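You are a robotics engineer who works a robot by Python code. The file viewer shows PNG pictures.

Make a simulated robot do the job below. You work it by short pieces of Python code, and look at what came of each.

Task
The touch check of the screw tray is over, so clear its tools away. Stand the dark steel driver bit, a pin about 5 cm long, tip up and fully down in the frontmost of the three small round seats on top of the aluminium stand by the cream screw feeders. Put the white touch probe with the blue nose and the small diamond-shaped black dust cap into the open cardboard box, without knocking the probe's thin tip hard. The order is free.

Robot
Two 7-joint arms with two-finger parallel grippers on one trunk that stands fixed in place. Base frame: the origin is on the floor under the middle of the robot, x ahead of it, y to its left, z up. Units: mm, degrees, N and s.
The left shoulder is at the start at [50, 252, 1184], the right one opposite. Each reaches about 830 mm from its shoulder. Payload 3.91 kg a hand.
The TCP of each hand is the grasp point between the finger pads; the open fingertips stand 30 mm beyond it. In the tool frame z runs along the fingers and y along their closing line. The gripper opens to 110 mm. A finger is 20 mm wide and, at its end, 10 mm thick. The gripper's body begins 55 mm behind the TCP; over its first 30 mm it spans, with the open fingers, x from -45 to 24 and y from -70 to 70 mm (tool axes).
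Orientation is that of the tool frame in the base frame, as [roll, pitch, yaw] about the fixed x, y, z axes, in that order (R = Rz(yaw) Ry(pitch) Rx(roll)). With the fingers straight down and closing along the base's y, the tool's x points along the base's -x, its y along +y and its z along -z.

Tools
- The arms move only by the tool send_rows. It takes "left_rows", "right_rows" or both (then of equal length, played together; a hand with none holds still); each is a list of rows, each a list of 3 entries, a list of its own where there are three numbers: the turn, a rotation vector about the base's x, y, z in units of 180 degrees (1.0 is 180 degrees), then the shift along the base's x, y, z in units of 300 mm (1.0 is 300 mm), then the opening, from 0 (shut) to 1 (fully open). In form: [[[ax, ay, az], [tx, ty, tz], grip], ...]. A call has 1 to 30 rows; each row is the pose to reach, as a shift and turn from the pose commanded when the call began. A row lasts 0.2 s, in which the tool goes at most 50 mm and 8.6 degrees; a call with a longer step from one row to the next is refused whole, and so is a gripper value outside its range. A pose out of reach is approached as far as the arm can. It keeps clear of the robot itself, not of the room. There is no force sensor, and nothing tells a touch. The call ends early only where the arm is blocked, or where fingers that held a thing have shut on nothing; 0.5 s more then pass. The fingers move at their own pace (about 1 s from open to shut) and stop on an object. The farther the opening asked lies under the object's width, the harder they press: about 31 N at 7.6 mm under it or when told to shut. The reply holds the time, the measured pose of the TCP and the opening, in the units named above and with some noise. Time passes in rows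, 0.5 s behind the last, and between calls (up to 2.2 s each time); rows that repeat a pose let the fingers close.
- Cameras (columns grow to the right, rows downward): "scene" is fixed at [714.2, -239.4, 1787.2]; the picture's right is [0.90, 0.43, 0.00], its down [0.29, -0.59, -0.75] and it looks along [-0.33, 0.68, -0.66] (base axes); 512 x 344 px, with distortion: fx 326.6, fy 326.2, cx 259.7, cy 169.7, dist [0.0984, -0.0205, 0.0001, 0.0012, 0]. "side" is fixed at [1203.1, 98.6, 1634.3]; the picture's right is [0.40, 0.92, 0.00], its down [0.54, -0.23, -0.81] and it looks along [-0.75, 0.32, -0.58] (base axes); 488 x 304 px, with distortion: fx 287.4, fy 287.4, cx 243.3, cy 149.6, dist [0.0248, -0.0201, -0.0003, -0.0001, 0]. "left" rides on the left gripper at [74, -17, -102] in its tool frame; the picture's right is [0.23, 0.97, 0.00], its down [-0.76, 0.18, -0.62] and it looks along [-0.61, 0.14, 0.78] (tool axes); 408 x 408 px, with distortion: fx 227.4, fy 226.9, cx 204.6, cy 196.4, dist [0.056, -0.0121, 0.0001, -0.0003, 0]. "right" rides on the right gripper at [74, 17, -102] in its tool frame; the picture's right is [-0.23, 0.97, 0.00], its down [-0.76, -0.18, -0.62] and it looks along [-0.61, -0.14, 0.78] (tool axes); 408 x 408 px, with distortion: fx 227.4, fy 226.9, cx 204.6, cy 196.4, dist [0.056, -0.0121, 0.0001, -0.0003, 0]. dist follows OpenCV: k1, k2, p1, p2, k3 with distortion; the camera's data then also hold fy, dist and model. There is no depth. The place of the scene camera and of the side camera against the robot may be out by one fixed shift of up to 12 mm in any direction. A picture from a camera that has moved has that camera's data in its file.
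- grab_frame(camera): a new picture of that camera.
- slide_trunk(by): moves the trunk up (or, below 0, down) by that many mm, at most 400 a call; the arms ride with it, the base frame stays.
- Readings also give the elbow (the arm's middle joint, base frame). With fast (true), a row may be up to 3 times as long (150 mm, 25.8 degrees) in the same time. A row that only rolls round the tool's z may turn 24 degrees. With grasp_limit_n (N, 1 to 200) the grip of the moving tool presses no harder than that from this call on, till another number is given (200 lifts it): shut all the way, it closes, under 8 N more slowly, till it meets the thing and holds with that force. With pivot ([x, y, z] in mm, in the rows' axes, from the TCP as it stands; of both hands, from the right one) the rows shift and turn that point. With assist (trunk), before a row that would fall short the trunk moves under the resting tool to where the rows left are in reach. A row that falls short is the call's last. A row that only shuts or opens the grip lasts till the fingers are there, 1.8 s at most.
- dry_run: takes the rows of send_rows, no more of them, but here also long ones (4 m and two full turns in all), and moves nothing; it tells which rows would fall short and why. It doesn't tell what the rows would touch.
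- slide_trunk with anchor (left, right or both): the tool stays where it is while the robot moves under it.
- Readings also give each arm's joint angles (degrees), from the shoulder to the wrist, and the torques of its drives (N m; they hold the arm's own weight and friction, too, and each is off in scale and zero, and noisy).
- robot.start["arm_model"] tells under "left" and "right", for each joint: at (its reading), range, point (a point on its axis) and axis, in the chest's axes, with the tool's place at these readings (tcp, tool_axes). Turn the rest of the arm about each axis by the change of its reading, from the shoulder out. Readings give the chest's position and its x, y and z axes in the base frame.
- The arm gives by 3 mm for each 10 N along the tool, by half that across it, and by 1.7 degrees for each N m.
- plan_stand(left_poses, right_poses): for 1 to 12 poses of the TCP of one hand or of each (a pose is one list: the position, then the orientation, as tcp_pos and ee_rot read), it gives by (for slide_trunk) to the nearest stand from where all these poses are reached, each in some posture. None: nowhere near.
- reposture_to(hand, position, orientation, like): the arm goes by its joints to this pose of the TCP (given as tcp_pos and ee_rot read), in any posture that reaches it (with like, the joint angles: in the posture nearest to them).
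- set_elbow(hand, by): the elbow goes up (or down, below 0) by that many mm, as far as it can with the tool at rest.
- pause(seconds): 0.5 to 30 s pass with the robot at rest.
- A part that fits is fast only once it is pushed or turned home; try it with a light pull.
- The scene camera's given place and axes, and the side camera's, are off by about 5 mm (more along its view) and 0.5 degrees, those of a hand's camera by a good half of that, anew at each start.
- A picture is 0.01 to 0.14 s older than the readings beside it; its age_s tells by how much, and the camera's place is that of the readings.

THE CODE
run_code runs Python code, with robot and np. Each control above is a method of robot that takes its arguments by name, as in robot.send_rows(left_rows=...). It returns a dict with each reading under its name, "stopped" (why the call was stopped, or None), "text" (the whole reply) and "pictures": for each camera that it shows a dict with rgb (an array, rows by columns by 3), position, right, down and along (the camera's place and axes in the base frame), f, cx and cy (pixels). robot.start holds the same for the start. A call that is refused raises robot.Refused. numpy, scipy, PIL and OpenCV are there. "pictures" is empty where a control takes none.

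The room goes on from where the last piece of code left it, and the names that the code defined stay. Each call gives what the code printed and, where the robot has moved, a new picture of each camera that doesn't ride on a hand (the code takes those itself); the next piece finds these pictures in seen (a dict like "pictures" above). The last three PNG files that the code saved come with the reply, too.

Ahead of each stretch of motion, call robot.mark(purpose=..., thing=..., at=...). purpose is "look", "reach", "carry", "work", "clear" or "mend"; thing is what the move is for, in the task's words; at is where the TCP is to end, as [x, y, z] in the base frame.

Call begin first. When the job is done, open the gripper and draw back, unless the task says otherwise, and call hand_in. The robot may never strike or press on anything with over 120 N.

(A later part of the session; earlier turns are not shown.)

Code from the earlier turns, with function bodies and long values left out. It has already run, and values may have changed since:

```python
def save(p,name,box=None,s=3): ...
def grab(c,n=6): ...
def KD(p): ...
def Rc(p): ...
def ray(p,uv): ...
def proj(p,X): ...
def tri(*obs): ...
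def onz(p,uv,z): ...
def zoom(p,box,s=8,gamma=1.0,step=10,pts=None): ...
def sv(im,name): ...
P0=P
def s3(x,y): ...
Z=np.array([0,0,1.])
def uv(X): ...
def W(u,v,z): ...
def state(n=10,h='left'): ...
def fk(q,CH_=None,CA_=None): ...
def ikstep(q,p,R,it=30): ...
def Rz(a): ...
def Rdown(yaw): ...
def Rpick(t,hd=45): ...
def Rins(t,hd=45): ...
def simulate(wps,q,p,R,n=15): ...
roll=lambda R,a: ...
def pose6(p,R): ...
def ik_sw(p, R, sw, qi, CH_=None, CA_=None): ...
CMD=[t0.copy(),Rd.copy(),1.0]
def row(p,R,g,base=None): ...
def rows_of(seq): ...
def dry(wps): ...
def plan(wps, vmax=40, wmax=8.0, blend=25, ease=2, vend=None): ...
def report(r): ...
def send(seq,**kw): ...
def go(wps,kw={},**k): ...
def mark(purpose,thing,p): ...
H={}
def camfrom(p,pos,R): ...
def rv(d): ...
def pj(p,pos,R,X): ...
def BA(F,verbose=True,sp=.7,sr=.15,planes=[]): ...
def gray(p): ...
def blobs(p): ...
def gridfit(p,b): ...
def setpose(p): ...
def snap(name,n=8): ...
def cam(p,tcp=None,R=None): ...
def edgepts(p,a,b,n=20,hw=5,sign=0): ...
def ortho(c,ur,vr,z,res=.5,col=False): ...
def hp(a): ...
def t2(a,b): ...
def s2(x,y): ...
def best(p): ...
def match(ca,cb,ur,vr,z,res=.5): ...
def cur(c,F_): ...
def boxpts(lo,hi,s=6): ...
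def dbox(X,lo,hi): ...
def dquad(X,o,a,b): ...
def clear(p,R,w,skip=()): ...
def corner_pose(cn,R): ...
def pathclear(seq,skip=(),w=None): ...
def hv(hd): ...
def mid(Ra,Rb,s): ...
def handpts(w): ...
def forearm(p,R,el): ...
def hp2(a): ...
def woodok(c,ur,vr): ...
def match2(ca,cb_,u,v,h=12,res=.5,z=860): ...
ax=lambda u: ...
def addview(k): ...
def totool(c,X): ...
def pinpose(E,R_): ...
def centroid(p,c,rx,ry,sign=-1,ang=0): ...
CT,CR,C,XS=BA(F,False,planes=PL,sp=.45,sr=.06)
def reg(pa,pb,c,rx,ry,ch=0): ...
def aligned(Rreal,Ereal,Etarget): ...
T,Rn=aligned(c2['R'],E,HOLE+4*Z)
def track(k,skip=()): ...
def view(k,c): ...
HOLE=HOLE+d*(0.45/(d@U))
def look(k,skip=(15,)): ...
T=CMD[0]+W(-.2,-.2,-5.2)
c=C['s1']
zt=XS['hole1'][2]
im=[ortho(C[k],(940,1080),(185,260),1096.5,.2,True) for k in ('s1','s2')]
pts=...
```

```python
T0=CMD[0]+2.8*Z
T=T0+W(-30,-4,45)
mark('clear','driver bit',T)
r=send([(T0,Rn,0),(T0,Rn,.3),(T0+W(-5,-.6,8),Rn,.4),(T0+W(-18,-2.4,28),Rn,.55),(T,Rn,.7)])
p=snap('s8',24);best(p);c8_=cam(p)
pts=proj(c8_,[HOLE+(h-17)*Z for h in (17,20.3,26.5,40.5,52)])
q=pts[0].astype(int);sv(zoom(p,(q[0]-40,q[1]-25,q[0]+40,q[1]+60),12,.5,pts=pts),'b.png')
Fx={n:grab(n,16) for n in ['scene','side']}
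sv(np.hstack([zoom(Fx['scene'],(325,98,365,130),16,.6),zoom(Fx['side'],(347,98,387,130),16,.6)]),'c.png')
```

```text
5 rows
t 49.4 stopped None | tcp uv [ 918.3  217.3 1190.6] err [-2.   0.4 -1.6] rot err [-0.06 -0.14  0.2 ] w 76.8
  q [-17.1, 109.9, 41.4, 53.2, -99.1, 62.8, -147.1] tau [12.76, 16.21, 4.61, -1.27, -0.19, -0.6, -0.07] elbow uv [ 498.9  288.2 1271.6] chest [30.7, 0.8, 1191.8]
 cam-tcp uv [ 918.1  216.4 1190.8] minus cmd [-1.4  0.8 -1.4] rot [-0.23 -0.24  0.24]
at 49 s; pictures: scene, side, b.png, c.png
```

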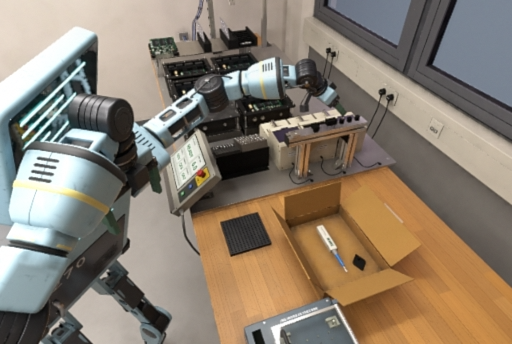

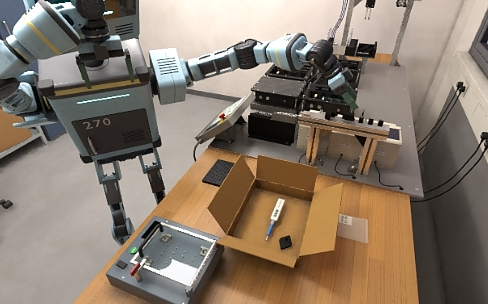

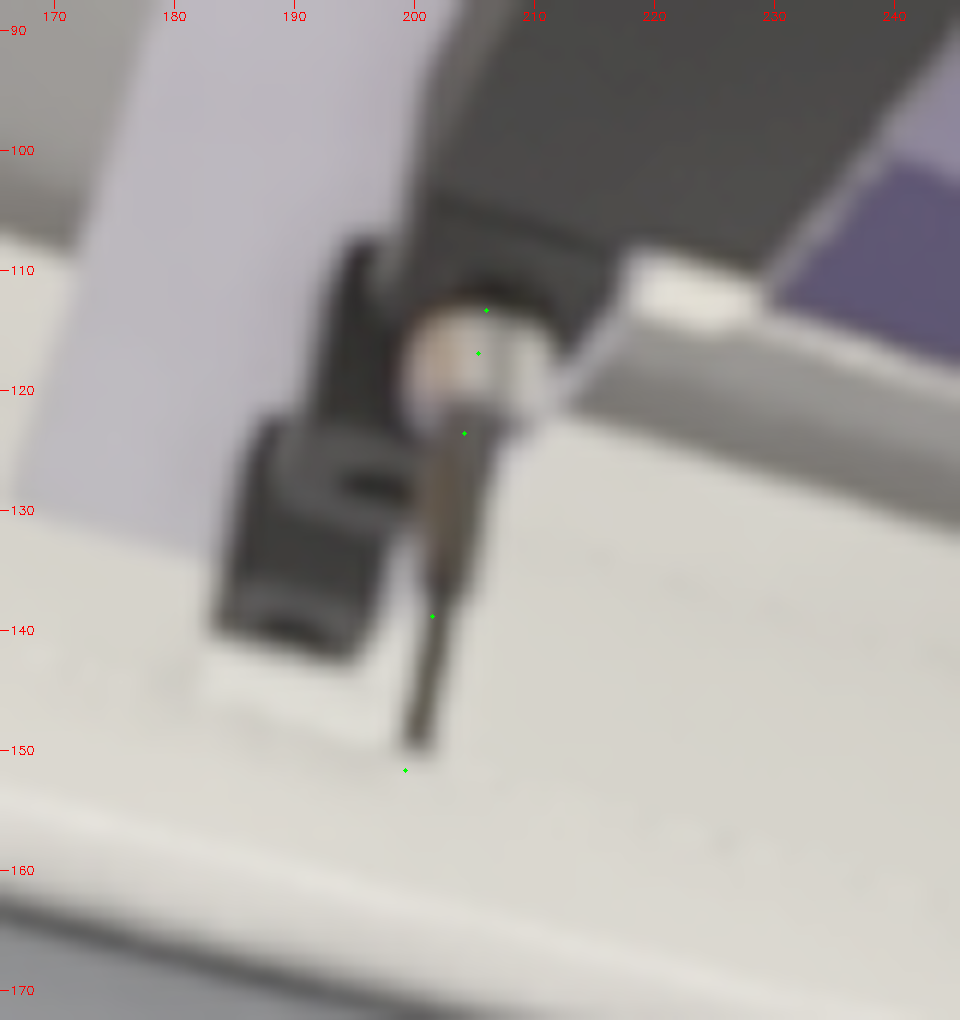

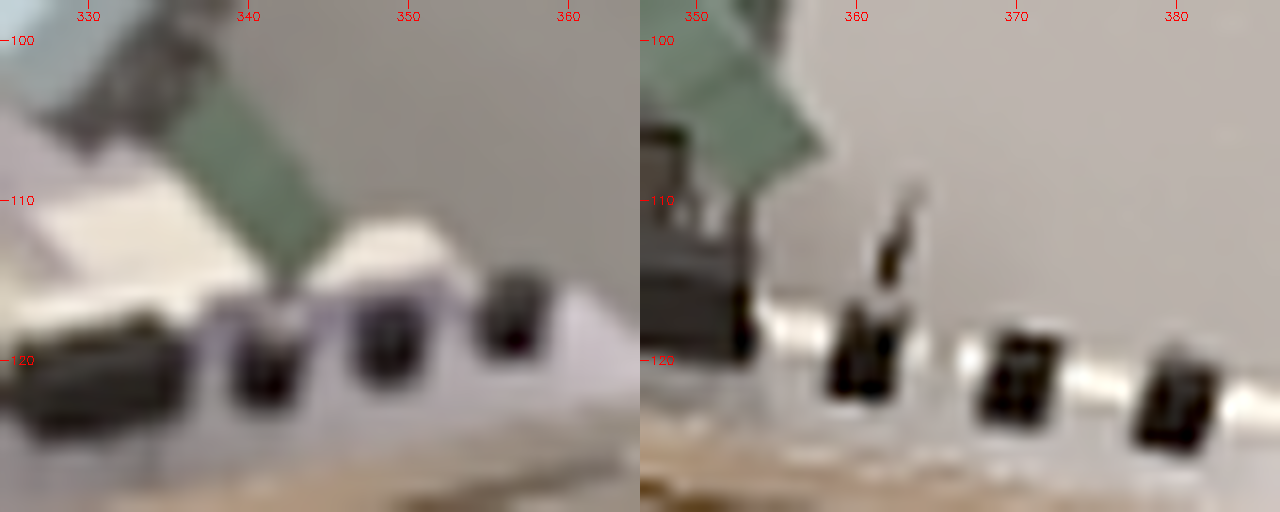

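```python
T=CMD[0]+W(-120,-20,70)
mark('clear','driver bit',T)
r=go([(T,Rn,1.0)],vmax=40)
Fx={n:grab(n,16) for n in ['scene','side']}
sv(np.hstack([zoom(P0['scene'],(160,90,430,344),3,step=50),zoom(Fx['scene'],(160,90,430,344),3,step=50)]),'a.png')
sv(np.hstack([zoom(P0['side'],(150,90,420,304),3,step=50),zoom(Fx['side'],(150,90,420,304),3,step=50)]),'b.png')
p=snap('s9',16);sv(zoom(p,(130,60,290,190),6,.6)[::-1,::-1].copy(),'c.png')
```

```text
6 rows
t 50.9 stopped None | tcp uv [ 797.2  195.3 1260.4] err [-1.4 -1.8 -1.8] rot err [ 0.22 -0.26  0.07] w 110.2
  q [11.0, 97.1, 41.7, 86.7, -116.4, 91.8, -135.8] tau [8.65, 18.78, 5.29, -0.09, -0.3, -0.44, -0.03] elbow uv [ 469.5  348.9 1240. ] chest [30.5, 0.9, 1191.8]
 cam-tcp uv [ 800.3  195.5 1261.7] minus cmd [ 0.8 -0.1 -0.5] rot [ 0.08 -0.36  0.14]
at 51 s; pictures: scene, side, a.png, b.png, c.png
```

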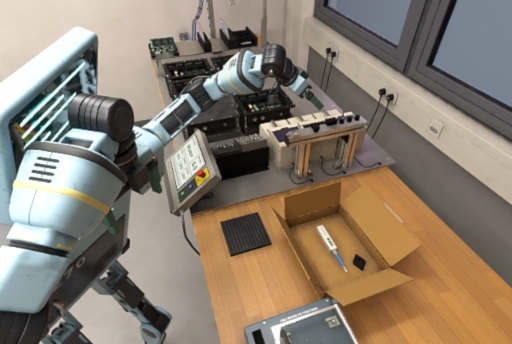

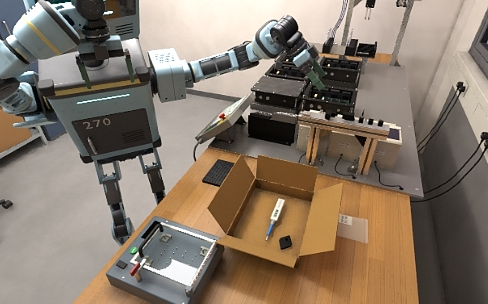

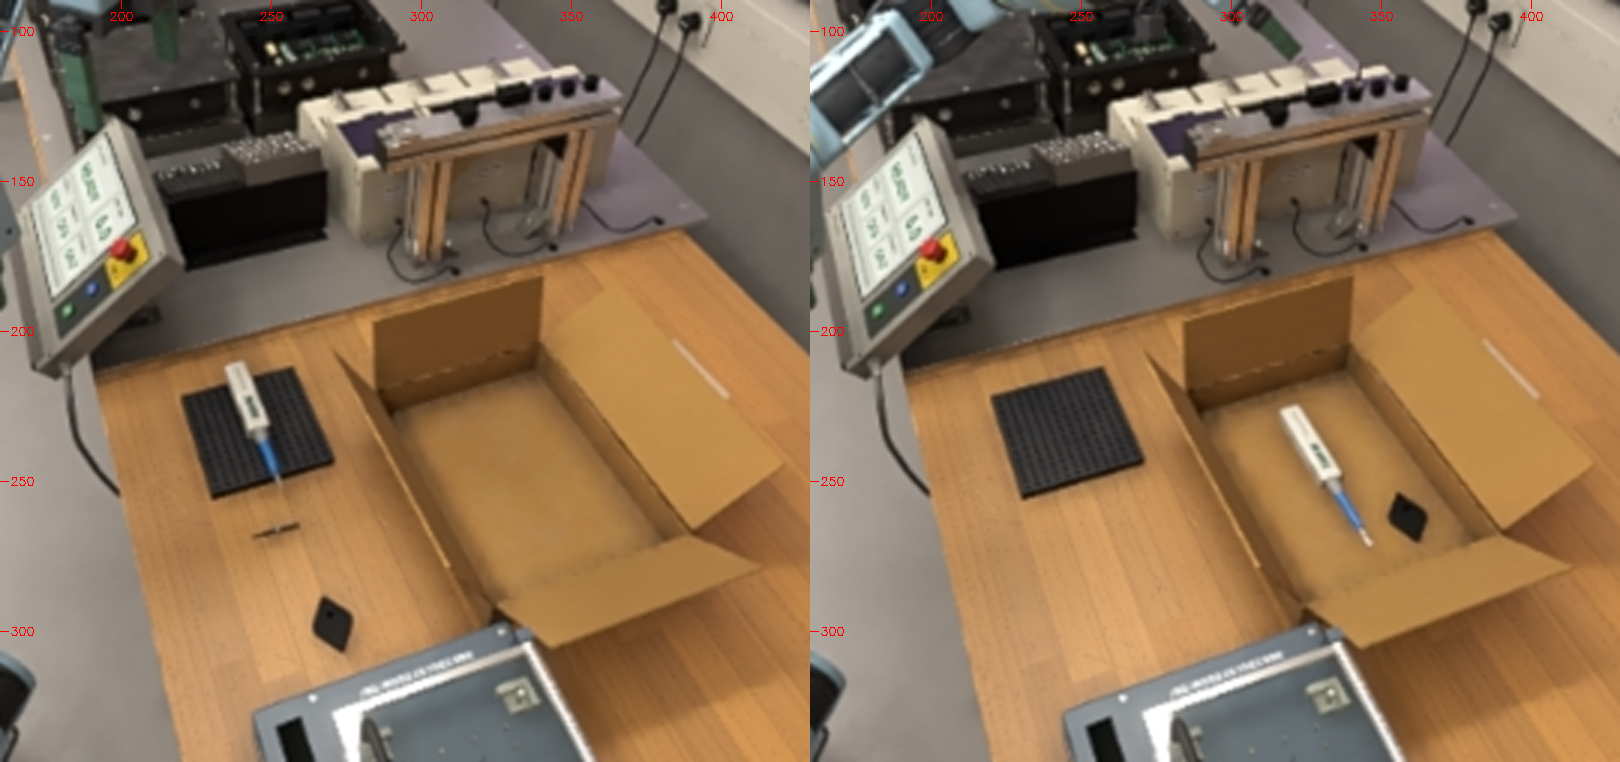

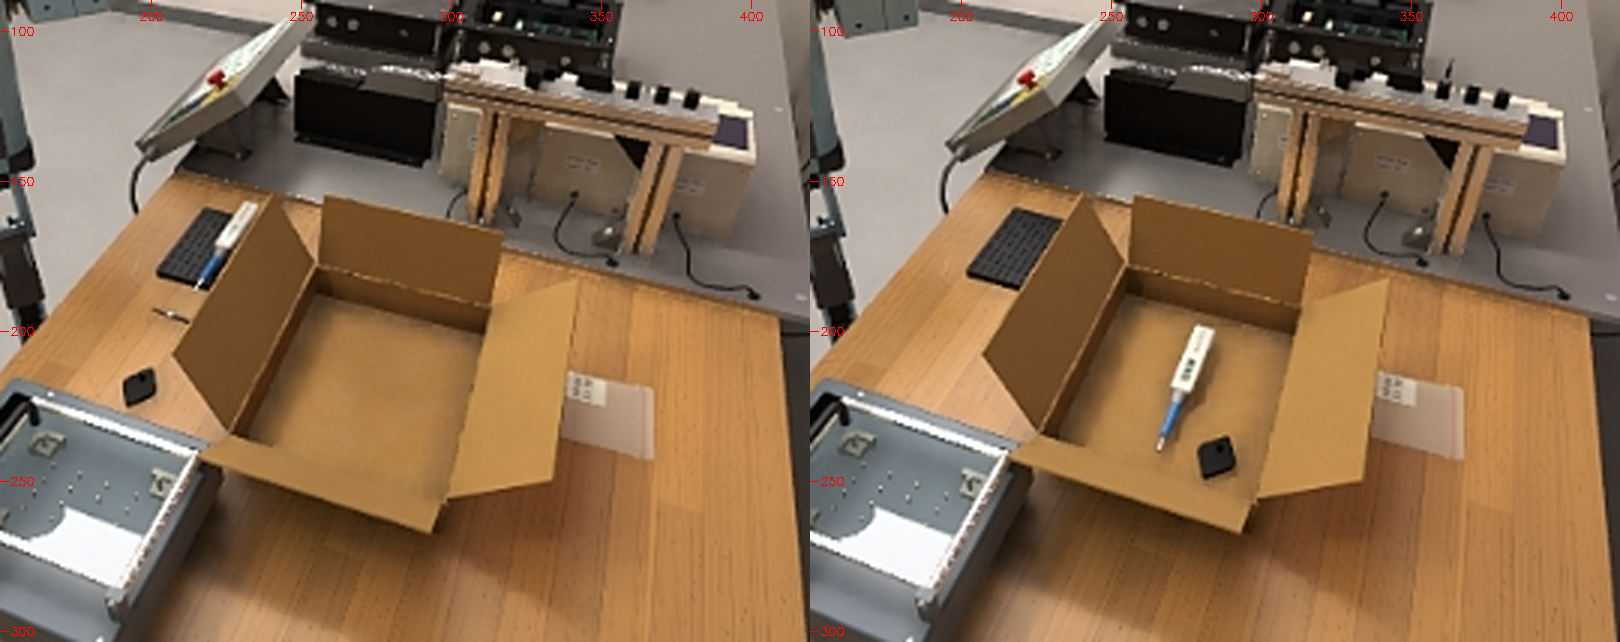

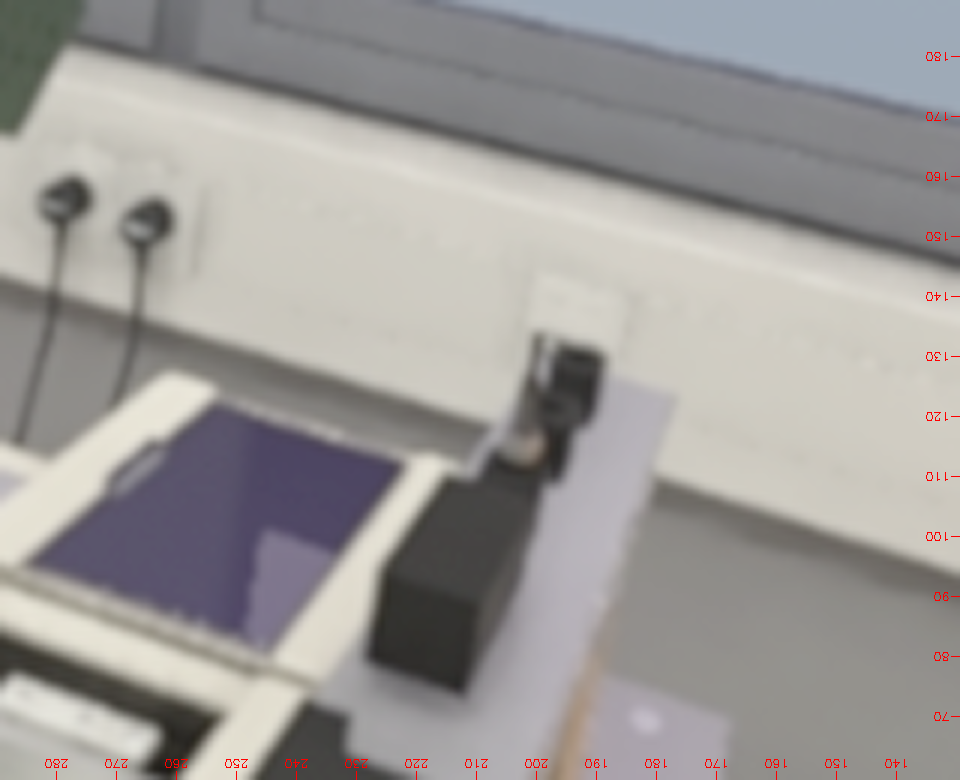

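Request:
hand_in()

```text
Handed in.
```

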